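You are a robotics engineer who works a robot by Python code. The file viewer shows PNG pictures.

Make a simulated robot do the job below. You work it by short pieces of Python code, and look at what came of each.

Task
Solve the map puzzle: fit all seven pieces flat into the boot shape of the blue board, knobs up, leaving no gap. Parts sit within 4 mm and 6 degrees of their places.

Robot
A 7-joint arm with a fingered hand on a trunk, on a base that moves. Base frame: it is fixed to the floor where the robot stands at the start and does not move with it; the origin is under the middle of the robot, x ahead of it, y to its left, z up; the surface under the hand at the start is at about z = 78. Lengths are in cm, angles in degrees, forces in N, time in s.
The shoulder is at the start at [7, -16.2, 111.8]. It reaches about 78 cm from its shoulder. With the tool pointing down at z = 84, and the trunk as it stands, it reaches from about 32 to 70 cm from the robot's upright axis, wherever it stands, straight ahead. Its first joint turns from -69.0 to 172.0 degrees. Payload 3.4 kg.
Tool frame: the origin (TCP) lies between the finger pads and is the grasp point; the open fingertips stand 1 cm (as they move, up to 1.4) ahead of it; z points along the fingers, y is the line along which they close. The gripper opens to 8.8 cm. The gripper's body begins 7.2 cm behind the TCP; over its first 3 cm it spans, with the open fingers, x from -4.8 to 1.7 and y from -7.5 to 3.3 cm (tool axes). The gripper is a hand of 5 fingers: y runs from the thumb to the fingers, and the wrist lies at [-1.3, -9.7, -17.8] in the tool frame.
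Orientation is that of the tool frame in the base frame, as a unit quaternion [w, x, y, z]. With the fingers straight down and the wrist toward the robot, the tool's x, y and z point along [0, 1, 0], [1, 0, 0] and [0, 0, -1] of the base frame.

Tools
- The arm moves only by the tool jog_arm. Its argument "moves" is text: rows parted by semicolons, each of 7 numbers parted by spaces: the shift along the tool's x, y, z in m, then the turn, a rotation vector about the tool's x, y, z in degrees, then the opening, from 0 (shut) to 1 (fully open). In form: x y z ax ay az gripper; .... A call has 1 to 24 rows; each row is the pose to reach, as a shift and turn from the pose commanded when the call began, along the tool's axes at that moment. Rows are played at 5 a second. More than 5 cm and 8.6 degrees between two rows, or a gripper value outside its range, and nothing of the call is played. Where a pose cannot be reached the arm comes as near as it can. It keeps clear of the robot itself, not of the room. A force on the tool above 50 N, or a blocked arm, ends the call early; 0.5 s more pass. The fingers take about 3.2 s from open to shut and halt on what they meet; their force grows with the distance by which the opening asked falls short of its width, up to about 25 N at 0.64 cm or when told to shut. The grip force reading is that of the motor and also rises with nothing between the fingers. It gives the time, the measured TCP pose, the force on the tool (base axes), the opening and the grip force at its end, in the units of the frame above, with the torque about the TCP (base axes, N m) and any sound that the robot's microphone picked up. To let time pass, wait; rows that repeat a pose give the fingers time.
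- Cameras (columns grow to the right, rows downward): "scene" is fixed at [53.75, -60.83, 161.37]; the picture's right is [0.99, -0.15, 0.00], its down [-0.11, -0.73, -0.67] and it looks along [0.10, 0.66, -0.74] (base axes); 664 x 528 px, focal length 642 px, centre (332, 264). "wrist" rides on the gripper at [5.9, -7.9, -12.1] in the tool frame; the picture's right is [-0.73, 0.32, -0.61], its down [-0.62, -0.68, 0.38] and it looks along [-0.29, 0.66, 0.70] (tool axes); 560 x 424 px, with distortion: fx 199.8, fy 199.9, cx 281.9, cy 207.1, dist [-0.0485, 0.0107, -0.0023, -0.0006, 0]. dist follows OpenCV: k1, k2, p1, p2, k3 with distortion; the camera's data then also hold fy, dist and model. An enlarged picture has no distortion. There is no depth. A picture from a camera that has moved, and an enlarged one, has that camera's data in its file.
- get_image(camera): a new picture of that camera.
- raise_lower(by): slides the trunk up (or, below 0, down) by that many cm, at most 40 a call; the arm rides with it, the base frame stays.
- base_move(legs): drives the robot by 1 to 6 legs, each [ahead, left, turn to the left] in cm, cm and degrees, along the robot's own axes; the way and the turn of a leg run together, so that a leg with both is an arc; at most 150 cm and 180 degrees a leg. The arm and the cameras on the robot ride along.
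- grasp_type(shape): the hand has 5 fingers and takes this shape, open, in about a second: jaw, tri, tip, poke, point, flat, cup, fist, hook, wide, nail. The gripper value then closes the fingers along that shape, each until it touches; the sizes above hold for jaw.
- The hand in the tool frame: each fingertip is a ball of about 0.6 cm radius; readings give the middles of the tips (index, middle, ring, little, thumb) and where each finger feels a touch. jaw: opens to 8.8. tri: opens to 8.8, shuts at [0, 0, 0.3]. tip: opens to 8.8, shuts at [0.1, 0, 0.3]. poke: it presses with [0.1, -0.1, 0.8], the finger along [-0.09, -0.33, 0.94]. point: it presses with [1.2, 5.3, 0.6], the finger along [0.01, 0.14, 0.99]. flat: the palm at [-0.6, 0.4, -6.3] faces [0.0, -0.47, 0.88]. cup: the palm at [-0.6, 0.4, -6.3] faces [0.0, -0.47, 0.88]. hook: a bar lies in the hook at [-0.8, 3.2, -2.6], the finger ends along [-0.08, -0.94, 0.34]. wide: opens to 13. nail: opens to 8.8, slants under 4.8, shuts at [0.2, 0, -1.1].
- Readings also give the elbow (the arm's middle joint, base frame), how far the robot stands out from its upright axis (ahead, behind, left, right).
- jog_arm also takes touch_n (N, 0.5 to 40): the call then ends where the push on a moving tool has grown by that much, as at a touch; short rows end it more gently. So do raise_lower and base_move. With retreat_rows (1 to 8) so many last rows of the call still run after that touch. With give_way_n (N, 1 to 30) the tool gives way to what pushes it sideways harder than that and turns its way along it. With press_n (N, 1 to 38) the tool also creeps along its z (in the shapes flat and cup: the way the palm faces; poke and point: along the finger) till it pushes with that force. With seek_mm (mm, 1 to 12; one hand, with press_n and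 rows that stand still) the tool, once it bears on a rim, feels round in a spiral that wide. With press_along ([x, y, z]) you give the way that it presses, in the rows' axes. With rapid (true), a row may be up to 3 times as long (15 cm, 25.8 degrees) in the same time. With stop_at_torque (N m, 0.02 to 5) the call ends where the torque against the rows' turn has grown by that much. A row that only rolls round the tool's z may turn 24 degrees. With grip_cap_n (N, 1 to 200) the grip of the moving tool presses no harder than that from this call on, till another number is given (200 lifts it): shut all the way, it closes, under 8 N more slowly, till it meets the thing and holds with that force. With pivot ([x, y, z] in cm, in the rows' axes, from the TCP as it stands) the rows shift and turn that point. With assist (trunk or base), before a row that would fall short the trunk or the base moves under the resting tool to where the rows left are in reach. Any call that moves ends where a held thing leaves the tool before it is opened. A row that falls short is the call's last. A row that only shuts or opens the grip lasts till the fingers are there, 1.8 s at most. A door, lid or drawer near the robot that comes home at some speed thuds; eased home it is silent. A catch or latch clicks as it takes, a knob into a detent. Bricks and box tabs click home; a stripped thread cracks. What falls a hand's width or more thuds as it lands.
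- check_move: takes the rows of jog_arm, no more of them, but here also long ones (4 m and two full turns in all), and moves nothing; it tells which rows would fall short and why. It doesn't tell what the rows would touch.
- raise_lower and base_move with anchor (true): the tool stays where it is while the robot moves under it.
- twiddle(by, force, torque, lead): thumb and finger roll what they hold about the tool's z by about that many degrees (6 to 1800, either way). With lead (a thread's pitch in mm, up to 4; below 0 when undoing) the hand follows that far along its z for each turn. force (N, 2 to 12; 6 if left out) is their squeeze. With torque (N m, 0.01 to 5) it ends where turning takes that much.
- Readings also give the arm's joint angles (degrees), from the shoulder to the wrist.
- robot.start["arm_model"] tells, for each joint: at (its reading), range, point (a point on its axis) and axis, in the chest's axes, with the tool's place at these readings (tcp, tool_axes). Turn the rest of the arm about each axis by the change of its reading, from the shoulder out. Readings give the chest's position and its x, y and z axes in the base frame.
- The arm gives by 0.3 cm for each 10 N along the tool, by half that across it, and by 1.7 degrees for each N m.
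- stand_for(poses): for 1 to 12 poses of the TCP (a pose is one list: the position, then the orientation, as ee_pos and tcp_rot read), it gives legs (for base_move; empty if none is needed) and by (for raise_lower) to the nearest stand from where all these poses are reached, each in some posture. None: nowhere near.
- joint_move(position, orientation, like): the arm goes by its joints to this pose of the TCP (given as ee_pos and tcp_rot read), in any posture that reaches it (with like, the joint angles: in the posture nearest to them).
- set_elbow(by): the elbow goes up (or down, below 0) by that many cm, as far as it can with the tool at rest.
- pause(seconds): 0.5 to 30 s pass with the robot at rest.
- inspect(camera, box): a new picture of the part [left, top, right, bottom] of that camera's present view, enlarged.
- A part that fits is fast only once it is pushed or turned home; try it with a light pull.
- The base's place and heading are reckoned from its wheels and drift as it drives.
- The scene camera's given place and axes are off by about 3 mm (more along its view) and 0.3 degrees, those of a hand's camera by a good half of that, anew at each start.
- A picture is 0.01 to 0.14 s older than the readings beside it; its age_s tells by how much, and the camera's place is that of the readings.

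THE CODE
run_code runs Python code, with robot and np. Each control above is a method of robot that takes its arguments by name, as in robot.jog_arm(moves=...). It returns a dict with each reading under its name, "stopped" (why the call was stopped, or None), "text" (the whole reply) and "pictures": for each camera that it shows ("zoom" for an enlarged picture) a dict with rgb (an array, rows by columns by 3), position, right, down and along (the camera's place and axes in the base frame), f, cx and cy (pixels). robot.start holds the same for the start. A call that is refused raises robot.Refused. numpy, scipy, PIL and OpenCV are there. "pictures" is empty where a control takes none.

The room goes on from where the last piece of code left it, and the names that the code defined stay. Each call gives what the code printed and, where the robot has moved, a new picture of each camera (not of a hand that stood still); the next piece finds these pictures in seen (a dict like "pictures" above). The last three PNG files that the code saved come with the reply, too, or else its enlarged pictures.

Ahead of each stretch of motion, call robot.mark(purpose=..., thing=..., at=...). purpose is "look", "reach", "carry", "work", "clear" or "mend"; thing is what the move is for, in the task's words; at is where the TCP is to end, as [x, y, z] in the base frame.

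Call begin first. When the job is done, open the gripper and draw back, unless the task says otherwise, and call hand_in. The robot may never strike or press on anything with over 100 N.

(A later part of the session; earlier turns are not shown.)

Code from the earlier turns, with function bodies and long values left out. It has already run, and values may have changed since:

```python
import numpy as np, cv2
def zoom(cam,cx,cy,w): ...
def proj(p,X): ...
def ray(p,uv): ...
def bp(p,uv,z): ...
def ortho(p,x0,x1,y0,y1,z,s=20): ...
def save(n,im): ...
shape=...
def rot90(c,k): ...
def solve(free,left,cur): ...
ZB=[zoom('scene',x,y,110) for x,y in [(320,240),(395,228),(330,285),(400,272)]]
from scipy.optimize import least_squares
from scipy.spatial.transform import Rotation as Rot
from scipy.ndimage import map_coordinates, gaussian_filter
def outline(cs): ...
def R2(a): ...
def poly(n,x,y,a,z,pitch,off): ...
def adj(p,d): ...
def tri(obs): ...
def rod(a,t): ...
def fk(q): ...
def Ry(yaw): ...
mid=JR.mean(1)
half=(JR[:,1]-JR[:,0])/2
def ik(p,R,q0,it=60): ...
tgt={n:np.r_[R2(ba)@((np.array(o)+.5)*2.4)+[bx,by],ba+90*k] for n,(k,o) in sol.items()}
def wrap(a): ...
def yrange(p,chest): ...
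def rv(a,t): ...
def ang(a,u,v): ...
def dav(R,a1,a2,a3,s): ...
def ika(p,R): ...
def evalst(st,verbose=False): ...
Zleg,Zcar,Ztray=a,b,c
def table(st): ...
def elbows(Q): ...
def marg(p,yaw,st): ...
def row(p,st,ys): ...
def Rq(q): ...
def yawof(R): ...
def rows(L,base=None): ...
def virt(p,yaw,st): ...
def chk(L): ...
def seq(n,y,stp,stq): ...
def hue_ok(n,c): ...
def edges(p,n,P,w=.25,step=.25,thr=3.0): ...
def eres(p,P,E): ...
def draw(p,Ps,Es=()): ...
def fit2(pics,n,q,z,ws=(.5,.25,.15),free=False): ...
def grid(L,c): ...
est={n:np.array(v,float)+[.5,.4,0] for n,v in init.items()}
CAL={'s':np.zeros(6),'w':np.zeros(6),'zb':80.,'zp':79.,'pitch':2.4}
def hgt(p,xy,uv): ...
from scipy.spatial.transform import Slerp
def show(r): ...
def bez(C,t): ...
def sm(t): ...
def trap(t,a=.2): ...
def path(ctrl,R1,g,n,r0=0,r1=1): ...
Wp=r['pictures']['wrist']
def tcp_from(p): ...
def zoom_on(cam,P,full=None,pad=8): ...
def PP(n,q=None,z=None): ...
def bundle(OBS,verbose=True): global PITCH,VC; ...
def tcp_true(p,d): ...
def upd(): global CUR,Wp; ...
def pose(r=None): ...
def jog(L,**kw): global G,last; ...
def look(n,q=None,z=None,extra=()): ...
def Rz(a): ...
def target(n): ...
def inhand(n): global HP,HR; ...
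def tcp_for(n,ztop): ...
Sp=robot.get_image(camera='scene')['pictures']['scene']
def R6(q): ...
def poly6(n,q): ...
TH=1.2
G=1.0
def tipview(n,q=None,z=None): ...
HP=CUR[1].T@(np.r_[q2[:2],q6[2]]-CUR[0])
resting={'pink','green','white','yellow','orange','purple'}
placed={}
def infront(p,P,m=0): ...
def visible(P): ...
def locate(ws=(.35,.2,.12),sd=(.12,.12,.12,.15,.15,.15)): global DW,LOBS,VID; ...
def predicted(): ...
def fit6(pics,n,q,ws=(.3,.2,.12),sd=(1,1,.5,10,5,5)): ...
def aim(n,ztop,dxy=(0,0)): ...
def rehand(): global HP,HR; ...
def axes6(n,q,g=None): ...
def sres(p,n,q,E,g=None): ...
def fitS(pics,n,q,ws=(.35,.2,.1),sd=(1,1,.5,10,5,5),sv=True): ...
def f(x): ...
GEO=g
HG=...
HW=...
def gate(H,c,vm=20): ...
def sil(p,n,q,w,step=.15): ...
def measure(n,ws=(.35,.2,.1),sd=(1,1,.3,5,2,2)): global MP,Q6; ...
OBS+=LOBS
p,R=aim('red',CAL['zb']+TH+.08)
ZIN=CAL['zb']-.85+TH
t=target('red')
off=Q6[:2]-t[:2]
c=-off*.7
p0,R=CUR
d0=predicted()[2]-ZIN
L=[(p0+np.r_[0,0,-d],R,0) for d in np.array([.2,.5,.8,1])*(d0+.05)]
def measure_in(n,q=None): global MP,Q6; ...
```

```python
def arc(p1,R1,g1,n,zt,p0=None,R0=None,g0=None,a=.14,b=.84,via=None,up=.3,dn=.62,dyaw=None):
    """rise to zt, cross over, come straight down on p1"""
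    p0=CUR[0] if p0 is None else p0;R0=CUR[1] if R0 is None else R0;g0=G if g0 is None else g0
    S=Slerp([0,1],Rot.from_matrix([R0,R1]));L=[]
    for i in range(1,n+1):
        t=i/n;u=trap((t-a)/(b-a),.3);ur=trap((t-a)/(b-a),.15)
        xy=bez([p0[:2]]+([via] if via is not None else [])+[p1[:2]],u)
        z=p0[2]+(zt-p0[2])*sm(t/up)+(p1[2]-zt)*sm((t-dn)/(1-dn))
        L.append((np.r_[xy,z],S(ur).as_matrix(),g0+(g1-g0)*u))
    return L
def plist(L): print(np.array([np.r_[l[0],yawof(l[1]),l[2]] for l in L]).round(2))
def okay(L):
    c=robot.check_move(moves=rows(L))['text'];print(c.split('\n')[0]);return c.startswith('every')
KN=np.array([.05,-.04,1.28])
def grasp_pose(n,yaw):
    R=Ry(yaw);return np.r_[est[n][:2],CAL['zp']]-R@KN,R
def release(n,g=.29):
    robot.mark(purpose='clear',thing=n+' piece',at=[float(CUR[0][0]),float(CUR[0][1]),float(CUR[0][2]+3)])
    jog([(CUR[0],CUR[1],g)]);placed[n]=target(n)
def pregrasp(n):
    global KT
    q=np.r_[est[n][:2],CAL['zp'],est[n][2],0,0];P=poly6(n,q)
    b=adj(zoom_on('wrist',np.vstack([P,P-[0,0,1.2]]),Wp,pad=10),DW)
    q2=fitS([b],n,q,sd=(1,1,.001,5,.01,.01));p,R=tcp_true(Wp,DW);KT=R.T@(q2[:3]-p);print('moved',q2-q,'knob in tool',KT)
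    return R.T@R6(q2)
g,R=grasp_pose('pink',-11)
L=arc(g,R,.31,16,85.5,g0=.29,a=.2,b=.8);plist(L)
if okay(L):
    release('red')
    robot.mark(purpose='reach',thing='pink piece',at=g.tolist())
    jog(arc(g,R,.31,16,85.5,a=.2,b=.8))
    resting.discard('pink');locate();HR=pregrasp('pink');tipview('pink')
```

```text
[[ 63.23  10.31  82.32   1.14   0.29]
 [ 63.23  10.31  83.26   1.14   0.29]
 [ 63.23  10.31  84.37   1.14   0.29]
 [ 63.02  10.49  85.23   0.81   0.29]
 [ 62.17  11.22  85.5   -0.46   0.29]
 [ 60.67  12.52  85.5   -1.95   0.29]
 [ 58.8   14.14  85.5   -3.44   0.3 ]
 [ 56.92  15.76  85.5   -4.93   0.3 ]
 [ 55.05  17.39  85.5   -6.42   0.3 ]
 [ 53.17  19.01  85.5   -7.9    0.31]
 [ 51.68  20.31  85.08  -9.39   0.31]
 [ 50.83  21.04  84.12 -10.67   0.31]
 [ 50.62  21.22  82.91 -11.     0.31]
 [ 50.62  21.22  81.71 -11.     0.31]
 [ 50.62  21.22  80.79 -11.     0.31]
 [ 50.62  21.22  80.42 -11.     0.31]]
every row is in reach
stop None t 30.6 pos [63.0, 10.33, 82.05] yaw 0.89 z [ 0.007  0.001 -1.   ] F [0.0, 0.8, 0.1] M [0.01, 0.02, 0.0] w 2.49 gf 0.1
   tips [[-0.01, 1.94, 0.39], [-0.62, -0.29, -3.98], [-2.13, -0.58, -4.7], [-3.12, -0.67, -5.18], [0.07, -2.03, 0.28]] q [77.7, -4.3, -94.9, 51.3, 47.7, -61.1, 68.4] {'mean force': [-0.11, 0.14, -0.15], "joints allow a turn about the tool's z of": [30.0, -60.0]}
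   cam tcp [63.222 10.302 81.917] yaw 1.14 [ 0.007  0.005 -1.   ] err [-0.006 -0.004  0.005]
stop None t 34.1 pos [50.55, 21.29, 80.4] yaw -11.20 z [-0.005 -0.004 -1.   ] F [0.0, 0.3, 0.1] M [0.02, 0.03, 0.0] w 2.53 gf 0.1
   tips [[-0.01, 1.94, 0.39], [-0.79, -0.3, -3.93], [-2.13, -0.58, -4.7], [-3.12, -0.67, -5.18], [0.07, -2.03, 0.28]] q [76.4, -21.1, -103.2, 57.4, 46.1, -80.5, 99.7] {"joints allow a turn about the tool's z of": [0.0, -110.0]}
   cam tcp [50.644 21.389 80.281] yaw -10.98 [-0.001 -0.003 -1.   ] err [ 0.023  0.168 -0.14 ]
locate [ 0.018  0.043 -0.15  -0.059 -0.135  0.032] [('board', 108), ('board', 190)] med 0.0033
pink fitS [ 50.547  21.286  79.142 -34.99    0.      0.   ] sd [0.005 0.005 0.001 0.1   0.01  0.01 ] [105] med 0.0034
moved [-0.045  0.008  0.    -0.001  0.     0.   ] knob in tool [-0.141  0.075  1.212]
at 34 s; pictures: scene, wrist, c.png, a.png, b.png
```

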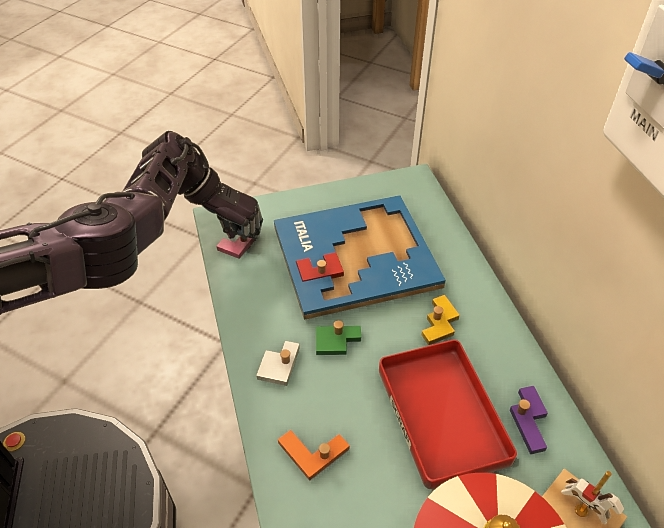

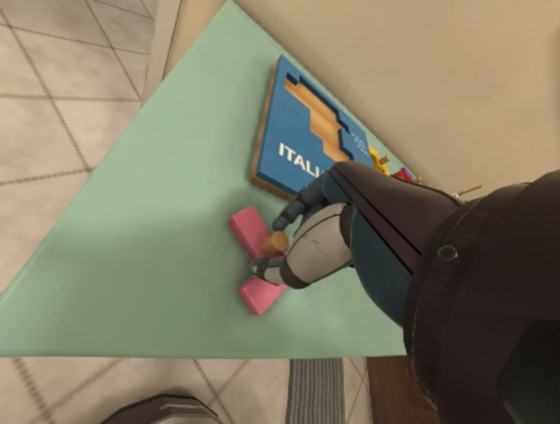

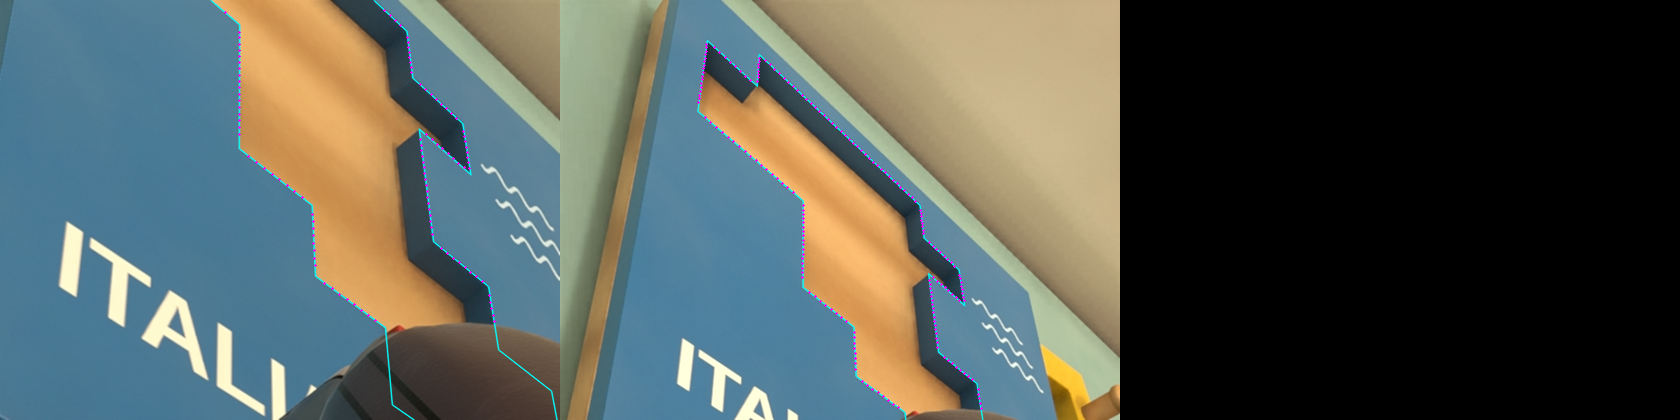

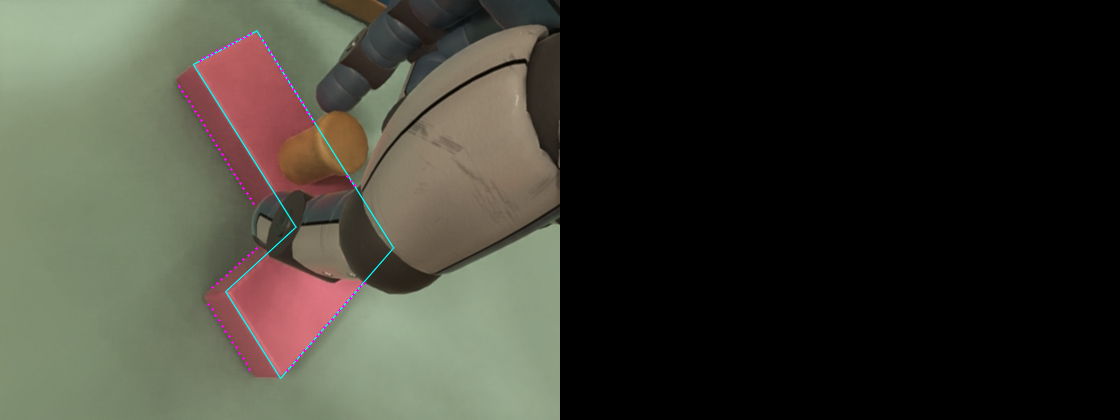

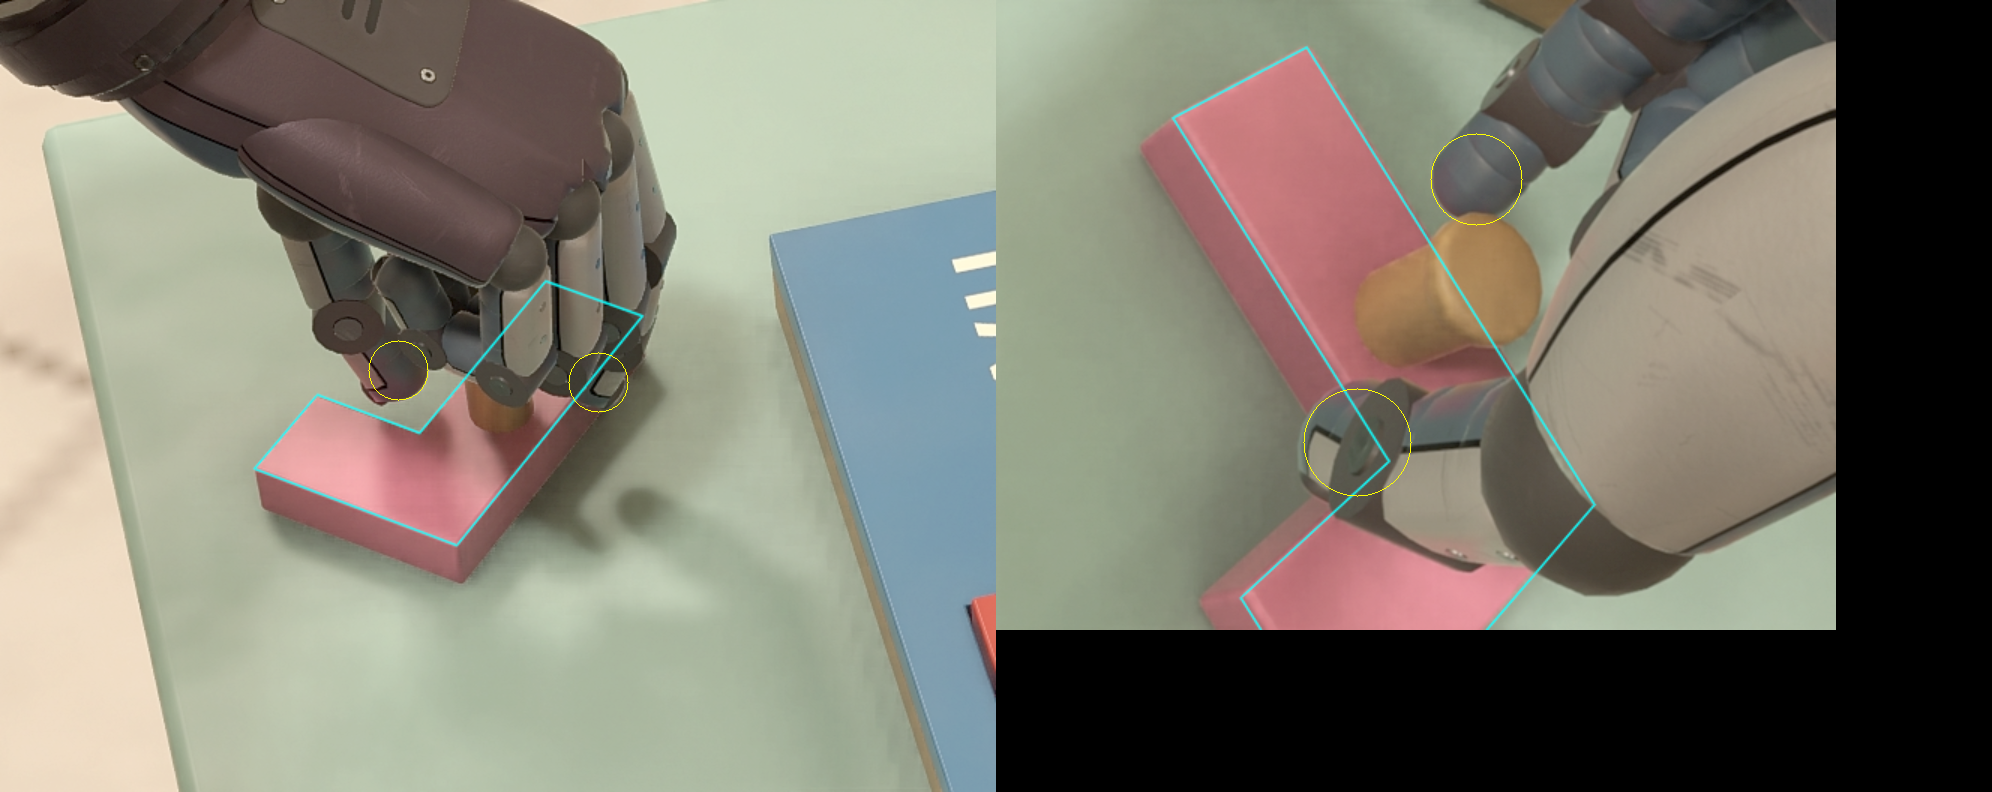

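```python
def pinch(n,k=.85):
    global HP,HR,Q6
    d=(KT-KN)*[k,k,.5];p=CUR[0]+CUR[1]@d;R=CUR[1];h=KT[2]-d[2]
    jog([(p,R,.25),(p,R,0),(p,R,0)],grip_cap_n=5)
    locate();HR=pregrasp(n);HP=KT.copy()
pinch('pink')
def check_placed(n):
    t=target(n);q=np.r_[t[:2],ZIN,t[2],0,0];a=adj(zoom_on('scene',poly6(n,q),Sp),CAL['s'])
    q2,Es,e,P=fit2([a],n,t,ZIN,ws=(.25,.12));print(n,'placed off (board axes)',R2(-est['board'][2])@(q2[:2]-t[:2]),'yaw %.2f'%wrap(q2[2]-t[2]),len(Es[0]),'%.4f'%e);placed[n]=q2;return draw(a,[P],Es)
save('b.png',check_placed('red'))
for n in shape: tgt[n]=target(n)
win={'yellow':(20,100),'green':(-10,100),'purple':(88,106),'orange':(30,130),'white':(0,22)}
def evalB(st):
    res={'pink':(round(marg(np.r_[tgt['pink'][:2],82],121.3,st)[0]),121)}
    for n,(a,b) in win.items():
        d=wrap(tgt[n][2]-est[n][2])
        m,y=max((min(marg(np.r_[est[n][:2],z],y-d,st)[0] for z in(80.4,85)).__float__().__min__ if 0 else min(marg(np.r_[est[n][:2],80.4],y-d,st)[0],marg(np.r_[tgt[n][:2],82],y,st)[0]),y) for y in np.linspace(a,b,1+int((b-a)/9)))
        res[n]=(round(m),int(y))
    return min(v[0] for v in res.values()),res
out=[(evalB((x,y,h,z)),(x,y,h,z)) for x in(12,15,18,21,24) for y in(-5,0,5,10) for h in(0,10,20,30,40) for z in(112,) if np.hypot(x-45,y-29)>34]
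out.sort(key=lambda o:-o[0][0])
for o in out[:12]:print(o[1],o[0])
print([o for o in out if o[1][2]<=10][:3])
```

```text
stop None t 36.0 pos [50.68, 21.26, 80.48] yaw -11.20 z [-0.005 -0.004 -1.   ] F [-0.5, 0.0, -0.4] M [0.01, 0.01, -0.02] w 0.91 gf 5.0
   tips [[0.07, 0.96, 0.3], [-0.7, -0.3, -4.54], [-2.03, -0.6, -5.21], [-3.05, -0.68, -5.68], [-0.04, -1.05, 0.15]] q [76.5, -20.7, -103.2, 57.9, 46.1, -80.5, 99.7] {'mean force': [0.03, 0.13, 0.39], 'touch': [[0.0, 0.6, 0.31], None, None, None, [-0.04, -0.74, 0.21]], "joints allow a turn about the tool's z of": [0.0, -110.0]}
   cam tcp [50.731 21.18  80.413] yaw -10.98 [-0.002 -0.002 -1.   ] err [ 0.022 -0.031  0.097]
locate [-0.024  0.037 -0.073 -0.007 -0.067  0.03 ] [('board', 103), ('board', 190)] med 0.0032
pink fitS [ 50.625  21.268  79.142 -35.389   0.      0.   ] sd [0.005 0.005 0.001 0.1   0.01  0.01 ] [115] med 0.0042
moved [ 0.034 -0.01   0.    -0.4    0.     0.   ] knob in tool [ 0.038 -0.029  1.282]
red placed off (board axes) [ 0.026 -0.089] yaw 0.08 92 0.0042
(15, 5, 40, 112) (13, {'pink': (17, 121), 'yellow': (28, 70), 'green': (24, 35), 'purple': (39, 88), 'orange': (31, 30), 'white': (13, 11)})
(15, 10, 30, 112) (13, {'pink': (13, 121), 'yellow': (28, 60), 'green': (27, 26), 'purple': (27, 88), 'orange': (28, 30), 'white': (13, 0)})
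(15, 5, 30, 112) (12, {'pink': (12, 121), 'yellow': (31, 70), 'green': (29, 35), 'purple': (36, 88), 'orange': (22, 30), 'white': (18, 22)})
(18, 5, 20, 112) (12, {'pink': (15, 121), 'yellow': (31, 70), 'green': (30, 35), 'purple': (42, 88), 'orange': (12, 30), 'white': (14, 22)})
(18, 5, 30, 112) (12, {'pink': (20, 121), 'yellow': (28, 80), 'green': (28, 35), 'purple': (43, 88), 'orange': (22, 30), 'white': (12, 22)})
(18, 5, 40, 112) (12, {'pink': (22, 121), 'yellow': (25, 80), 'green': (21, 26), 'purple': (45, 88), 'orange': (26, 30), 'white': (12, 22)})
(15, -5, 40, 112) (11, {'pink': (15, 121), 'yellow': (33, 70), 'green': (32, 45), 'purple': (40, 88), 'orange': (19, 30), 'white': (11, 22)})
(15, 0, 30, 112) (11, {'pink': (11, 121), 'yellow': (33, 70), 'green': (32, 35), 'purple': (40, 88), 'orange': (16, 30), 'white': (15, 22)})
(12, 5, 40, 112) (9, {'pink': (9, 121), 'yellow': (31, 60), 'green': (30, 26), 'purple': (24, 88), 'orange': (32, 39), 'white': (12, 0)})
(15, 0, 40, 112) (9, {'pink': (17, 121), 'yellow': (29, 70), 'green': (30, 35), 'purple': (41, 88), 'orange': (26, 30), 'white': (9, 22)})
(18, 0, 30, 112) (9, {'pink': (20, 121), 'yellow': (30, 80), 'green': (29, 45), 'purple': (40, 88), 'orange': (15, 30), 'white': (9, 22)})
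(12, 10, 40, 112) (8, {'pink': (8, 121), 'yellow': (29, 60), 'green': (19, 17), 'purple': (9, 88), 'orange': (36, 48), 'white': (8, 22)})
[((3, {'pink': (19, 121), 'yellow': (37, 80), 'green': (32, 54), 'purple': (32, 97), 'orange': (3, 30), 'white': (6, 22)}), (24, -5, 10, 112)), ((1, {'pink': (1, 121), 'yellow': (34, 60), 'green': (31, 35), 'purple': (34, 88), 'orange': (4, 30), 'white': (18, 22)}), (18, 5, 10, 112)), ((1, {'pink': (12, 121), 'yellow': (35, 70), 'green': (32, 45), 'purple': (29, 88), 'orange': (1, 30), 'white': (10, 22)}), (24, 0, 0, 112))]
at 36 s; pictures: scene, wrist, c.png, a.png, b.png
```

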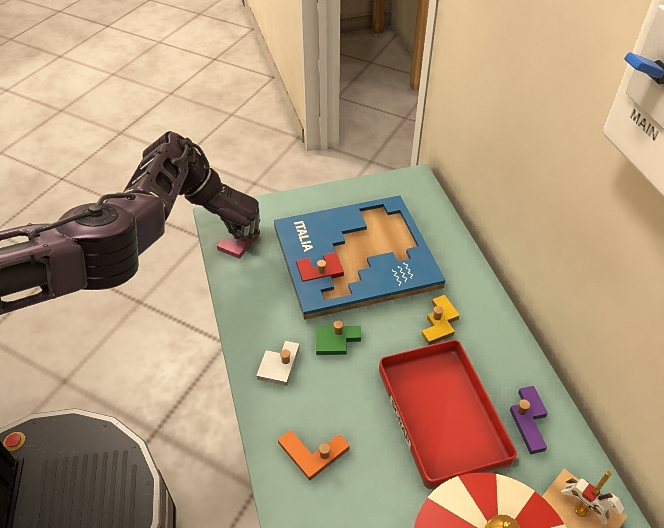

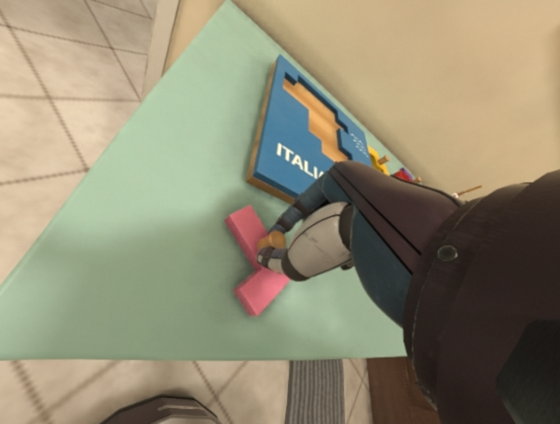

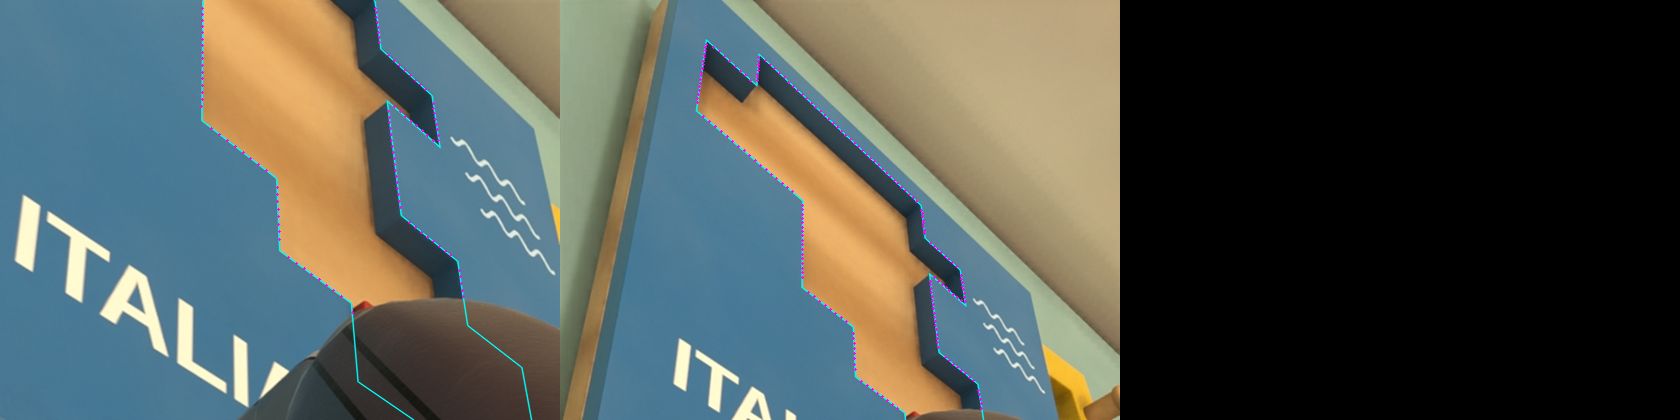

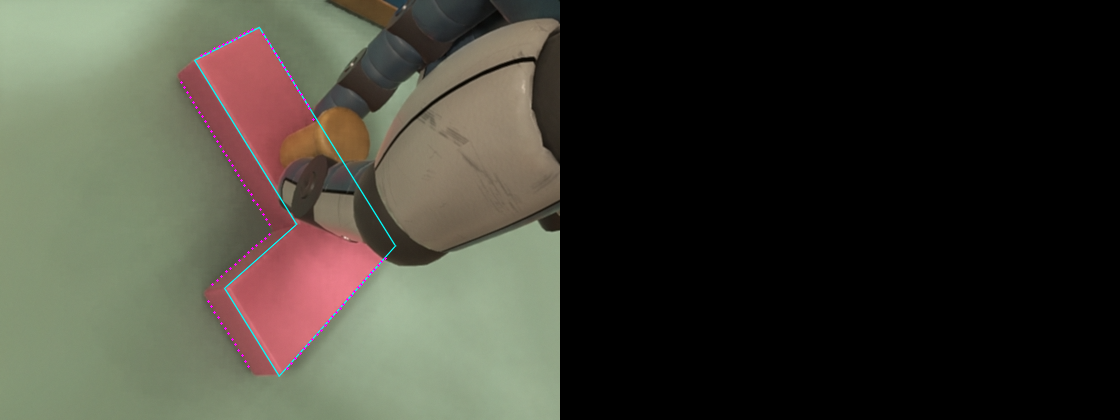

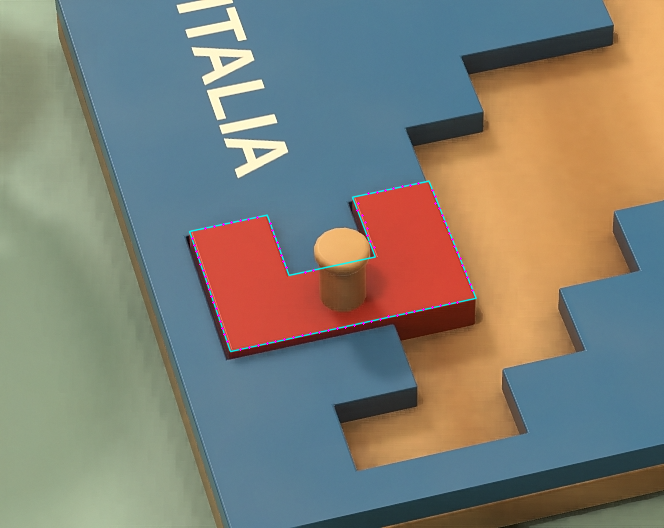

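```python
ZIN=CAL['zb']+.3
B=(16.5,5,30,111.9)
def seqB(n,y):
    d=wrap(tgt[n][2]-est[n][2]);a=est[n][:2];b=tgt[n][:2];y=y-d
    return [virt([*a,86],y,B),virt([*a,80.3],y,B),virt([*a,86],y,B),virt([*(a+b)/2,87],y+d/2,B),virt([*b,86],y+d,B),virt([*b,81.7],y+d,B)]
def chk(L): print(robot.check_move(moves=rows(L))['text'].split('\n')[0])
pre=[(np.array([58,18,87]),Ry(30),.5),virt([61,19,87],40,B)]
print('pink',end=' ');chk(pre+[virt([74.6,14.4,86],121.7,B),virt([74.6,14.4,81.7],121.7,B)])
for n,ys in {'yellow':(30,60,80),'green':(10,30,50),'purple':(88,97),'orange':(50,70,90,110),'white':(0,7,15,22)}.items():
    for y in ys:
        d=wrap(tgt[n][2]-est[n][2]);m=marg(np.r_[est[n][:2],80.4],y-d,B)
        print(n,y,round(y-d),round(m[0]),None if m[1] is None else m[1].round(),end=' ');chk(pre+seqB(n,y))
```

```text
pink every row is in reach
yellow 30 39 47 [  77.   71. -100.   88.   75.  -31.   17.] every row is in reach
yellow 60 69 41 [ 75.  67. -97.  72. 121. -40. -52.] every row is in reach
yellow 80 89 24 [ 76.  61. -98.  58. 135. -57. -81.] every row is in reach
green 10 85 33 [  81.   85. -109.  111.  107.  -33.  -47.] every row is in reach
green 30 105 32 [ 66.  81. -91. 103. 119. -49. -73.] every row is in reach
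green 50 125 21 [  83.   75. -109.   96.  127.  -60.  -93.] every row is in reach
purple 88 -5 42 [  77.   73. -103.   64.   71.  -34.   43.] every row is in reach
purple 97 4 40 [ 72.  74. -97.  62.  83. -31.  23.] every row is in reach
orange 50 -106 19 [  97.   -2.  128.  120. -103.  -21.   39.] would fall short: row 3, 4, 5, 6 (row 3: joint 3, 4, 6 at its end (1 is at the shoulder); short by 27.0 cm and 97.0 degrees; another posture of the arm reaches the last pose; with assist the robot looks for a place from which the rows are in reach)
orange 70 -86 16 [ 93.  -5. 126. 128. -53. -24. -24.] would fall short: row 3, 4, 5, 6 (row 3: joint 4, 6 at its end (1 is at the shoulder); short by 27.8 cm and 86.0 degrees; another posture of the arm reaches the last pose; with assist the robot looks for a place from which the rows are in reach)
orange 90 -66 11 [ 76. -12. 113. 133. -39. -50. -40.] would fall short: row 3, 4, 5, 6 (row 3: joint 4, 6 at its end (1 is at the shoulder); short by 28.8 cm and 76.0 degrees; another posture of the arm reaches the last pose; with assist the robot looks for a place from which the rows are in reach)
orange 110 -46 8 [159.  66. 139. 136.  25. -64. 158.] would fall short: row 3, 4, 5, 6 (row 3: joint 4, 6 at its end (1 is at the shoulder); short by 29.1 cm and 63.0 degrees; another posture of the arm reaches the last pose; with assist the robot looks for a place from which the rows are in reach)
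white 0 60 7 [-54.  57.  33. 137.  64. -51.  -8.] would fall short: row 3 (row 3: joint 4 at its end (1 is at the shoulder); short by 12.4 cm and 10.0 degrees; another posture of the arm reaches the last pose; with assist the robot looks for a place from which the rows are in reach)
white 7 67 10 [-51.  57.  33. 134.  71. -53. -19.] every row is in reach
white 15 75 13 [-52.  61.  33. 131.  79. -52. -30.] every row is in reach
white 22 82 15 [-49.  61.  31. 129.  85. -56. -39.] every row is in reach
at 36 s; pictures: scene, wrist
```

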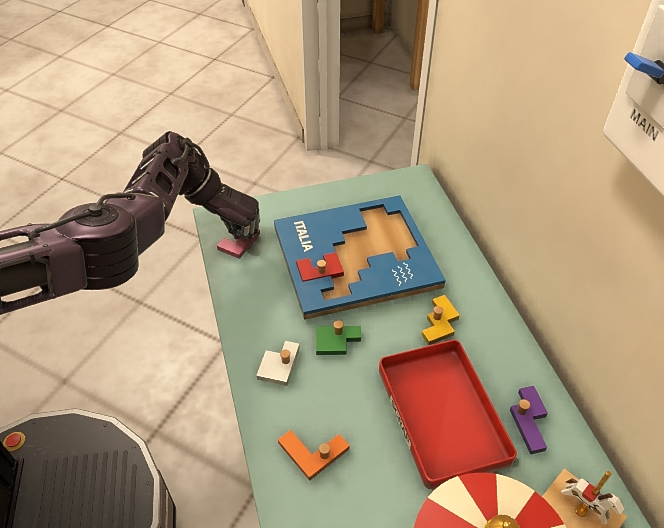

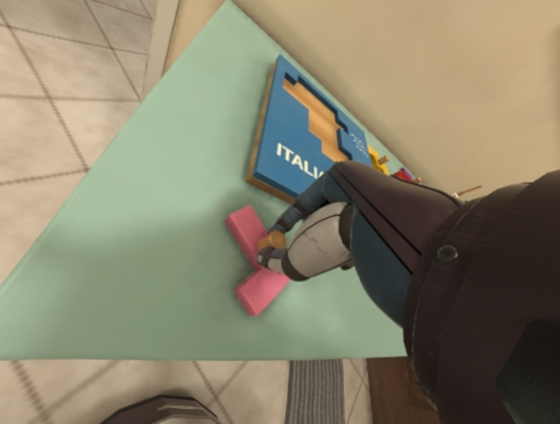

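```python
def marg(p,yaw,st):
    Q=ika(Rz(-st[2])@(p-[st[0],st[1],st[3]]),Ry(yaw-st[2]))
    if Q is None: return -50,None,None
    M=half-np.abs(Q-mid);M[:,3]=np.minimum(M[:,3],Q[:,3]-22);m=M.min(1);E=elbows(Q)
    m=np.where((np.hypot(E[:,0],E[:,1])>26)&(E[:,2]+st[3]>100)&(Q[:,2]<-20)&(Q[:,0]>20)&(Q[:,4]>-20)&((yaw>-10)|(Q[:,6]>0)),m,-49)
    return m.max(),Q[m.argmax()],E[m.argmax()]
win={'yellow':(20,100),'green':(-10,100),'purple':(88,106),'orange':(70,140),'white':(0,22)}
def evalB(st):
    res={'pink':(round(marg(np.r_[tgt['pink'][:2],82],121.7,st)[0]),121)}
    for n,(a,b) in win.items():
        d=wrap(tgt[n][2]-est[n][2])
        m,y=max((min(marg(np.r_[est[n][:2],81],y-d,st)[0],marg(np.r_[tgt[n][:2],82],y,st)[0]),y) for y in np.linspace(a,b,1+int((b-a)/(5 if n=='orange' else 11))))
        res[n]=(round(m),int(y))
    return min(v[0] for v in res.values()),res
out=[(evalB((x,y,h,z)),(x,y,h,z)) for x in(9,12,15,18,21,24) for y in(-5,0,4,8,12,16) for h in(0,10,20,30,40) for z in(104,112,120) if np.hypot(x-45,y-29)>33]
out.sort(key=lambda o:-o[0][0])
for o in out[:16]:print(o[1],o[0])
```

```text
(18, 8, 20, 120) (5, {'pink': (14, 121), 'yellow': (34, 54), 'green': (35, 34), 'purple': (26, 88), 'orange': (5, 105), 'white': (26, 22)})
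(21, 4, 20, 120) (1, {'pink': (21, 121), 'yellow': (34, 77), 'green': (34, 45), 'purple': (45, 88), 'orange': (1, 115), 'white': (19, 22)})
(18, 4, 20, 120) (0, {'pink': (3, 121), 'yellow': (35, 54), 'green': (33, 34), 'purple': (31, 88), 'orange': (0, 100), 'white': (24, 22)})
(24, 0, 30, 120) (0, {'pink': (32, 121), 'yellow': (31, 88), 'green': (34, 56), 'purple': (45, 88), 'orange': (0, 130), 'white': (10, 22)})
(18, 0, 30, 120) (-2, {'pink': (18, 121), 'yellow': (36, 65), 'green': (37, 45), 'purple': (42, 88), 'orange': (-2, 105), 'white': (19, 22)})
(18, 8, 10, 112) (-2, {'pink': (7, 121), 'yellow': (32, 65), 'green': (30, 34), 'purple': (31, 88), 'orange': (-2, 100), 'white': (19, 22)})
(21, 0, 30, 120) (-2, {'pink': (26, 121), 'yellow': (33, 77), 'green': (34, 45), 'purple': (46, 88), 'orange': (-2, 120), 'white': (14, 22)})
(21, 4, 0, 104) (-2, {'pink': (4, 121), 'yellow': (31, 65), 'green': (29, 34), 'purple': (34, 88), 'orange': (-2, 90), 'white': (10, 22)})
(21, 4, 10, 120) (-2, {'pink': (3, 121), 'yellow': (36, 65), 'green': (32, 34), 'purple': (36, 88), 'orange': (-2, 95), 'white': (22, 22)})
(24, 0, 0, 104) (-2, {'pink': (11, 121), 'yellow': (30, 77), 'green': (29, 45), 'purple': (30, 88), 'orange': (-2, 85), 'white': (3, 22)})
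(21, -5, 10, 104) (-3, {'pink': (3, 121), 'yellow': (34, 65), 'green': (30, 45), 'purple': (30, 88), 'orange': (-3, 90), 'white': (5, 22)})
(24, 0, 0, 112) (-3, {'pink': (11, 121), 'yellow': (34, 77), 'green': (32, 45), 'purple': (29, 88), 'orange': (-3, 95), 'white': (10, 22)})
(15, 4, 30, 120) (-4, {'pink': (-4, 121), 'yellow': (36, 54), 'green': (35, 34), 'purple': (23, 88), 'orange': (2, 100), 'white': (27, 22)})
(21, 0, 20, 120) (-4, {'pink': (18, 121), 'yellow': (37, 77), 'green': (35, 45), 'purple': (46, 88), 'orange': (-4, 110), 'white': (17, 22)})
(21, 4, 10, 112) (-4, {'pink': (15, 121), 'yellow': (30, 65), 'green': (30, 34), 'purple': (39, 88), 'orange': (-4, 115), 'white': (11, 22)})
(18, -5, 40, 120) (-5, {'pink': (22, 121), 'yellow': (37, 77), 'green': (36, 45), 'purple': (47, 88), 'orange': (-5, 100), 'white': (13, 11)})
at 36 s; pictures: none, as the robot has not moved
```

```python
out=[(evalB((x,y,h,z)),(x,y,h,z)) for x in(14,16,18,20) for y in(4,6,8,10,12,14) for h in(15,22,30,38) for z in(112,116,120,124,128) if np.hypot(x-45,y-29)>31]
out.sort(key=lambda o:-o[0][0])
for o in out[:16]:print(o[1],o[0],round(np.hypot(o[1][0]-43.5,o[1][1]-26.5),1))
print([o for o in out if o[1][3]==112][:3])
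for st in [(17,8,25,112),(17,8,25,120),(17,8,25,128),(17,8,25,136),(16,6,32,122)]:
    print(st,'pick',row(np.r_[est['orange'][:2],81],st,range(-80,1,10)),' place',row(np.r_[tgt['orange'][:2],82],st,range(80,141,10)))
print(marg(np.r_[est['orange'][:2],81],-50,(17,8,25,120)))
for uv in[(212,152),(232,133),(176,138)]:print(bp(adj(Zleg,CAL['w']),np.array(uv,float),0))
```

```text
(20, 10, 22, 124) (14, {'pink': (20, 121), 'yellow': (34, 54), 'green': (35, 34), 'purple': (23, 88), 'orange': (14, 110), 'white': (31, 22)}) 28.7
(18, 8, 30, 124) (11, {'pink': (19, 121), 'yellow': (35, 54), 'green': (37, 34), 'purple': (21, 88), 'orange': (11, 100), 'white': (12, 22)}) 31.5
(18, 6, 30, 124) (10, {'pink': (17, 121), 'yellow': (35, 54), 'green': (36, 34), 'purple': (25, 88), 'orange': (10, 105), 'white': (30, 22)}) 32.7
(20, 8, 22, 124) (10, {'pink': (20, 121), 'yellow': (35, 54), 'green': (34, 34), 'purple': (27, 88), 'orange': (10, 110), 'white': (29, 22)}) 29.9
(18, 8, 22, 120) (9, {'pink': (16, 121), 'yellow': (34, 65), 'green': (35, 34), 'purple': (27, 88), 'orange': (9, 110), 'white': (22, 11)}) 31.5
(18, 12, 15, 120) (9, {'pink': (9, 121), 'yellow': (33, 54), 'green': (31, 34), 'purple': (10, 88), 'orange': (9, 100), 'white': (31, 22)}) 29.3
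(20, 10, 15, 120) (9, {'pink': (17, 121), 'yellow': (35, 65), 'green': (34, 34), 'purple': (29, 88), 'orange': (9, 110), 'white': (26, 22)}) 28.7
(20, 4, 30, 124) (8, {'pink': (23, 121), 'yellow': (35, 65), 'green': (38, 45), 'purple': (38, 88), 'orange': (8, 115), 'white': (25, 22)}) 32.5
(20, 10, 15, 124) (8, {'pink': (8, 121), 'yellow': (35, 54), 'green': (36, 34), 'purple': (17, 88), 'orange': (8, 100), 'white': (32, 22)}) 28.7
(20, 6, 30, 124) (7, {'pink': (23, 121), 'yellow': (35, 65), 'green': (37, 45), 'purple': (35, 88), 'orange': (7, 105), 'white': (27, 22)}) 31.2
(18, 4, 30, 124) (6, {'pink': (13, 121), 'yellow': (36, 54), 'green': (35, 34), 'purple': (29, 88), 'orange': (6, 100), 'white': (28, 22)}) 34.0
(18, 10, 22, 124) (6, {'pink': (6, 121), 'yellow': (35, 42), 'green': (35, 34), 'purple': (9, 88), 'orange': (11, 100), 'white': (34, 22)}) 30.4
(20, 4, 30, 128) (6, {'pink': (11, 121), 'yellow': (39, 54), 'green': (37, 45), 'purple': (27, 88), 'orange': (6, 105), 'white': (33, 22)}) 32.5
(20, 8, 15, 120) (6, {'pink': (16, 121), 'yellow': (36, 65), 'green': (33, 34), 'purple': (32, 88), 'orange': (6, 110), 'white': (24, 22)}) 29.9
(18, 10, 15, 120) (5, {'pink': (5, 121), 'yellow': (35, 54), 'green': (33, 34), 'purple': (16, 88), 'orange': (6, 100), 'white': (29, 22)}) 30.4
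(20, 6, 22, 124) (5, {'pink': (17, 121), 'yellow': (35, 54), 'green': (36, 45), 'purple': (31, 88), 'orange': (5, 105), 'white': (28, 22)}) 31.2
[((-2, {'pink': (4, 121), 'yellow': (32, 54), 'green': (28, 34), 'purple': (25, 88), 'orange': (-2, 105), 'white': (22, 22)}), (16, 8, 15, 112)), ((-2, {'pink': (5, 121), 'yellow': (31, 54), 'green': (28, 23), 'purple': (21, 88), 'orange': (-2, 100), 'white': (23, 22)}), (16, 10, 15, 112)), ((-5, {'pink': (12, 121), 'yellow': (32, 65), 'green': (30, 34), 'purple': (38, 88), 'orange': (-5, 110), 'white': (16, 22)}), (18, 6, 15, 112))]
(17, 8, 25, 112) pick -80:-49 -70:-49 -60:-49 -50:-49 -40:-49 -30:-49 -20:-49 -10:-49 0:-49  place 80:40 90:36 100:29 110:20 120:10 130:-50 140:-50
(17, 8, 25, 120) pick -80:-1 -70:2 -60:-14 -50:-49 -40:-49 -30:-49 -20:-49 -10:-49 0:-49  place 80:39 90:31 100:21 110:6 120:-50 130:-50 140:-50
(17, 8, 25, 128) pick -80:6 -70:9 -60:12 -50:15 -40:19 -30:24 -20:31 -10:32 0:-49  place 80:17 90:1 100:-50 110:-50 120:-50 130:-50 140:-50
(17, 8, 25, 136) pick -80:11 -70:13 -60:16 -50:18 -40:22 -30:21 -20:19 -10:-49 0:-49  place 80:-50 90:-50 100:-50 110:-50 120:-50 130:-50 140:-50
(16, 6, 32, 122) pick -80:1 -70:4 -60:0 -50:-49 -40:-49 -30:-49 -20:-49 -10:-49 0:-49  place 80:36 90:28 100:17 110:-3 120:-50 130:-50 140:-50
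(np.float64(-49.0), array([116.593,  63.243, 168.42 , 123.367,  19.408, -60.845, 172.214]), array([ 20.165, -43.904,   3.55 ]))
[43.303 27.585  0.   ]
[46.919 27.661  0.   ]
[42.831 33.039  0.   ]
at 36 s; pictures: none, as the robot has not moved
```

```python
B=(18,6,30,124.4)
pre=[(np.array([58,18,85]),Ry(30),.5),virt([58,19,88],40,B)]
print('pink',end=' ');chk(pre+[virt([74.6,14.4,86],121.7,B),virt([74.6,14.4,81.7],121.7,B)])
for n,ys in {'yellow':(30,60,80),'green':(10,30,50),'purple':(88,97),'orange':(90,100,110,120),'white':(0,7,15,22)}.items():
    for y in ys:
        d=wrap(tgt[n][2]-est[n][2]);m=marg(np.r_[est[n][:2],80.4],y-d,B)
        print(n,y,round(y-d),round(m[0]),None if m[1] is None else m[1].round(),end=' ');chk(pre+[virt([70,14,87],60,B)]+seqB(n,y))
A2=(0,0,0,124.4)
for p_,y in[([58,19,88],35),([56,20,88],40),([57,19,87],45)]:
    print([round(marg(np.array(p_,float),y,np.array(A2)*(1-s)+np.array(B)*s)[0]) for s in np.linspace(0,1,6)],end=' ');chk([virt(p_,y,A2)])
```

```text
pink every row is in reach
yellow 30 39 52 [ 50.  62. -86.  74.  69. -18.  14.] every row is in reach
yellow 60 69 34 [ 50.  57. -81.  56. 129. -35. -71.] every row is in reach
yellow 80 89 13 [  58.   48.  -96.   35.  149.  -54. -101.] every row is in reach
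green 10 85 47 [ 37.  75. -82.  97. 114. -22. -65.] every row is in reach
green 30 105 41 [ 37.  71. -77.  89. 121. -40. -88.] every row is in reach
green 50 125 32 [  59.   66. -104.   82.  132.  -49. -109.] every row is in reach
purple 88 -5 22 [ 49.  61. -86.  44.  75. -19.  36.] every row is in reach
purple 97 4 18 [ 47.  60. -81.  40. 100. -18.   1.] every row is in reach
orange 90 -66 6 [  58.   82. -122.  116.   28.  -75.  163.] would fall short: row 4, 7, 8, 9 (row 4: joint 3, 6 at its end (1 is at the shoulder); short by 6.6 cm and 23.0 degrees; another posture of the arm reaches the last pose; with assist the robot looks for a place from which the rows are in reach)
orange 100 -56 9 [  58.   83. -125.  118.   20.  -72.  159.] every row is in reach
orange 110 -46 12 [  55.   85. -124.  118.   12.  -69.  154.] every row is in reach
orange 120 -36 17 [  37.   87. -107.  119.    3.  -64.  149.] would fall short: row 9 (row 9: the arm is stretched; short by 1.2 cm and 0.0 degrees; the last pose is in reach with the trunk moved by -15.0 cm; with assist the robot looks for a place from which the rows are in reach)
white 0 60 -49 [ 95.  62. 179. 119. -57. -41. 138.] every row is in reach
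white 7 67 -49 [  96.   63. -180.  117.  -64.  -34.  138.] every row is in reach
white 15 75 30 [ 33.  85. -96. 114. -11.  -4.  63.] every row is in reach
white 22 82 32 [ 23.  85. -84. 112. 102.  -5. -56.] every row is in reach
[11, 28, 32, 27, 21, 13] every row is in reach
[12, 28, 33, 26, 21, 13] every row is in reach
[12, 29, 36, 32, 26, 18] every row is in reach
at 36 s; pictures: scene, wrist
```

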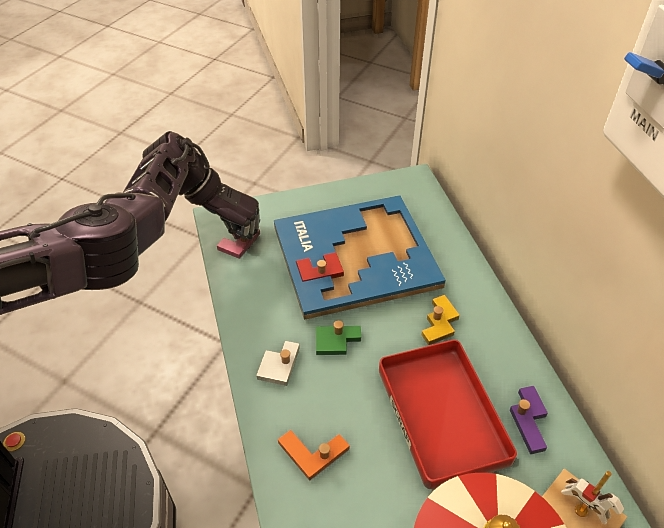

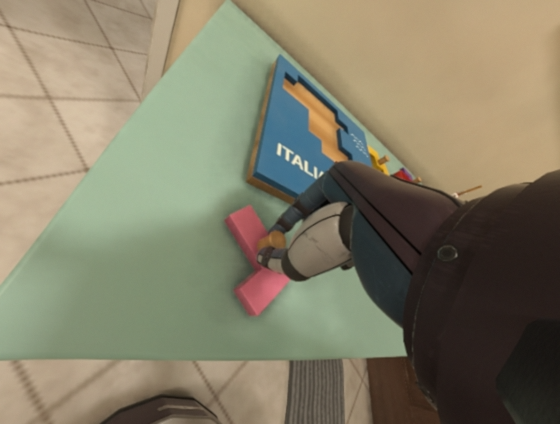

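```python
p,R=tcp_for('pink',ZIN)
robot.mark(purpose='carry',thing='pink piece',at=p.tolist())
last=robot.raise_lower(by=12.5);show(last);upd()
if not last['stopped']:
    L=path([[58,19,89]],Ry(42),0,9)
    if okay(L):
        jog(L)
        if not last['stopped']:
            last=robot.base_move(legs=[[19.2,1.2,30]],anchor=True);upd();print(last['text']);print(CUR)
```

```text
stop None t 38.1 pos [50.71, 21.14, 92.92] yaw -11.20 z [-0.005 -0.004 -1.   ] F [-0.2, 0.7, 0.0] M [-0.03, -0.01, -0.01] w 0.91 gf 4.7
   tips [[0.07, 0.96, 0.3], [-0.71, -0.29, -4.69], [-2.14, -0.57, -5.32], [-3.04, -0.58, -5.81], [-0.04, -1.05, 0.15]] q [76.7, -20.7, -103.2, 58.0, 46.2, -80.6, 99.8] {'touch': [[0.0, 0.59, 0.29], None, None, None, [0.1, -0.65, 0.2]]}
every row is in reach
stop None t 40.4 pos [57.85, 18.89, 89.11] yaw 41.74 z [-0.001 -0.002 -1.   ] F [0.2, 0.2, 0.3] M [-0.01, -0.02, -0.03] w 0.9 gf 5.4
   tips [[0.07, 0.96, 0.3], [-0.71, -0.29, -4.69], [-2.14, -0.57, -5.32], [-3.04, -0.58, -5.81], [-0.04, -1.05, 0.15]] q [69.1, -10.4, -91.3, 43.2, 61.0, -41.5, 20.9] {'touch': [[0.03, 0.63, 0.33], None, None, None, [0.09, -0.63, 0.27]], "joints allow a turn about the tool's z of": [40.0, -10.0]}
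   cam tcp [57.853 18.877 88.909] yaw 41.88 [-0.003 -0.    -1.   ] err [-0.147 -0.123 -0.091]
time: 45.1
ee_pos: [57.79, 17.94, 89.05]
tcp_rot: [-0.001, 0.419, 0.908, -0.003]
contact_force: [0.8, -0.1, 0.1]
moment: [0.03, 0.03, -0.01]
gripper_width: 0.9
grip_force: 5.3
shape: tip
fingertips: [[0.07, 0.96, 0.3], [-0.71, -0.29, -4.69], [-2.14, -0.57, -5.32], [-3.04, -0.58, -5.81], [-0.04, -1.05, 0.15]]
touch: [[0.07, 0.62, 0.34], -, -, -, [0.05, -0.75, 0.18]]
joint angles: [58.4, 47.8, -94.2, 128.0, 19.5, -72.8, 80.0]
elbow: [58.72, -13.68, 112.29]
trunk travel left (down, up): [-72.9, 21.1]
robot x, y, heading: [17.99, 5.67, 28.9]
stands out: [44.8, 26.1, 26.1, 43.6]
chest position: [17.87, 5.89, 124.3]
chest axes: [[0.8747, 0.4846, -0.001], [-0.4846, 0.8747, 0.0018], [0.0017, -0.0011, 1.0]]
(array([57.724, 17.972, 89.116]), array([[-0.654,  0.756, -0.007],
       [ 0.756,  0.654,  0.001],
       [ 0.005, -0.004, -1.   ]]))
at 45 s; pictures: scene, wrist
```

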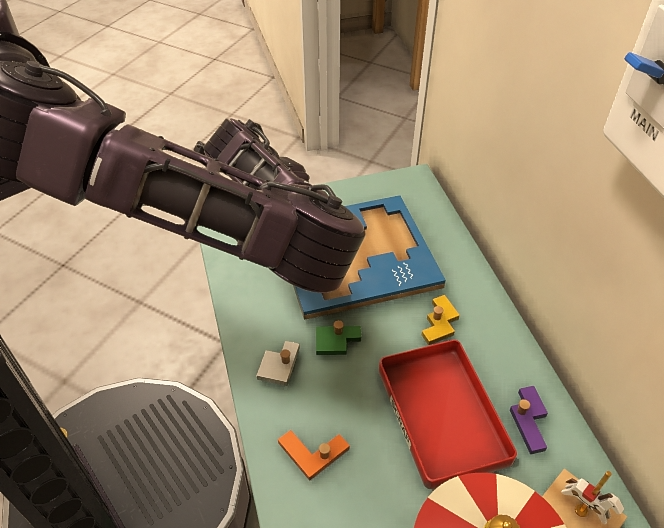

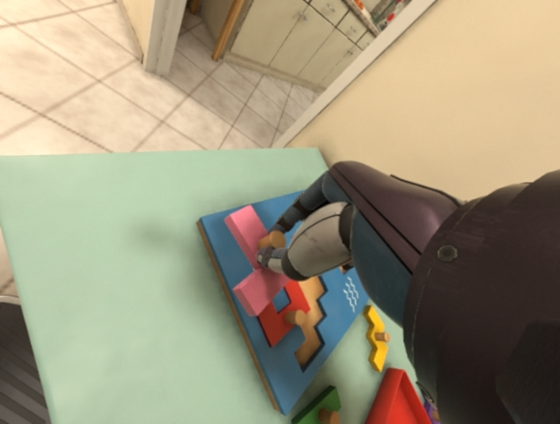

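```python
def outer(m):
    P=np.array([[m[0],m[1]],[m[0],m[3]],[m[2],m[3]],[m[2],m[1]]])@R2(est['board'][2]).T+est['board'][:2];return np.c_[P,np.full(4,CAL['zb'])]
m=np.array([-1.4,-1.4,23,20.6]);pics=[adj(z,CAL['s']) for z in ZB]
for w in(.4,.15):
    Es=[edges(p_,'board',outer(m),w) for p_ in pics]
    m=least_squares(lambda m:np.concatenate([eres(p_,outer(m),E) for p_,E in zip(pics,Es)]),m,loss='cauchy',f_scale=.02).x
print(m);MOUT=m
DR=np.zeros(3);DC=np.array([66.,10,0])
def drift(p,d=None):
    d=DR if d is None else d;q=dict(p);R=Rz(d[2]);q['position']=R@(p['position']-DC)+DC+[d[0],d[1],0]
    for k in('right','down','along'):q[k]=R@p[k]
    return q
items=[('board',outer(MOUT),zoom('wrist',270,300,290)),('board',PP('board'),zoom('wrist',300,320,140)),('yellow',PP('yellow'),zoom('wrist',378,338,110)),('green',PP('green'),zoom('wrist',318,385,100))]
save('a.png',grid([draw(adj(z,CAL['w']),[P]) for n,P,z in items],2))
print(robot.get_image(camera='scene')['pictures']['scene']['position'])
```

```text
[-1.375 -1.387 22.991 20.595]
[ 53.75 -60.83 161.37]
at 45 s; pictures: a.png
```

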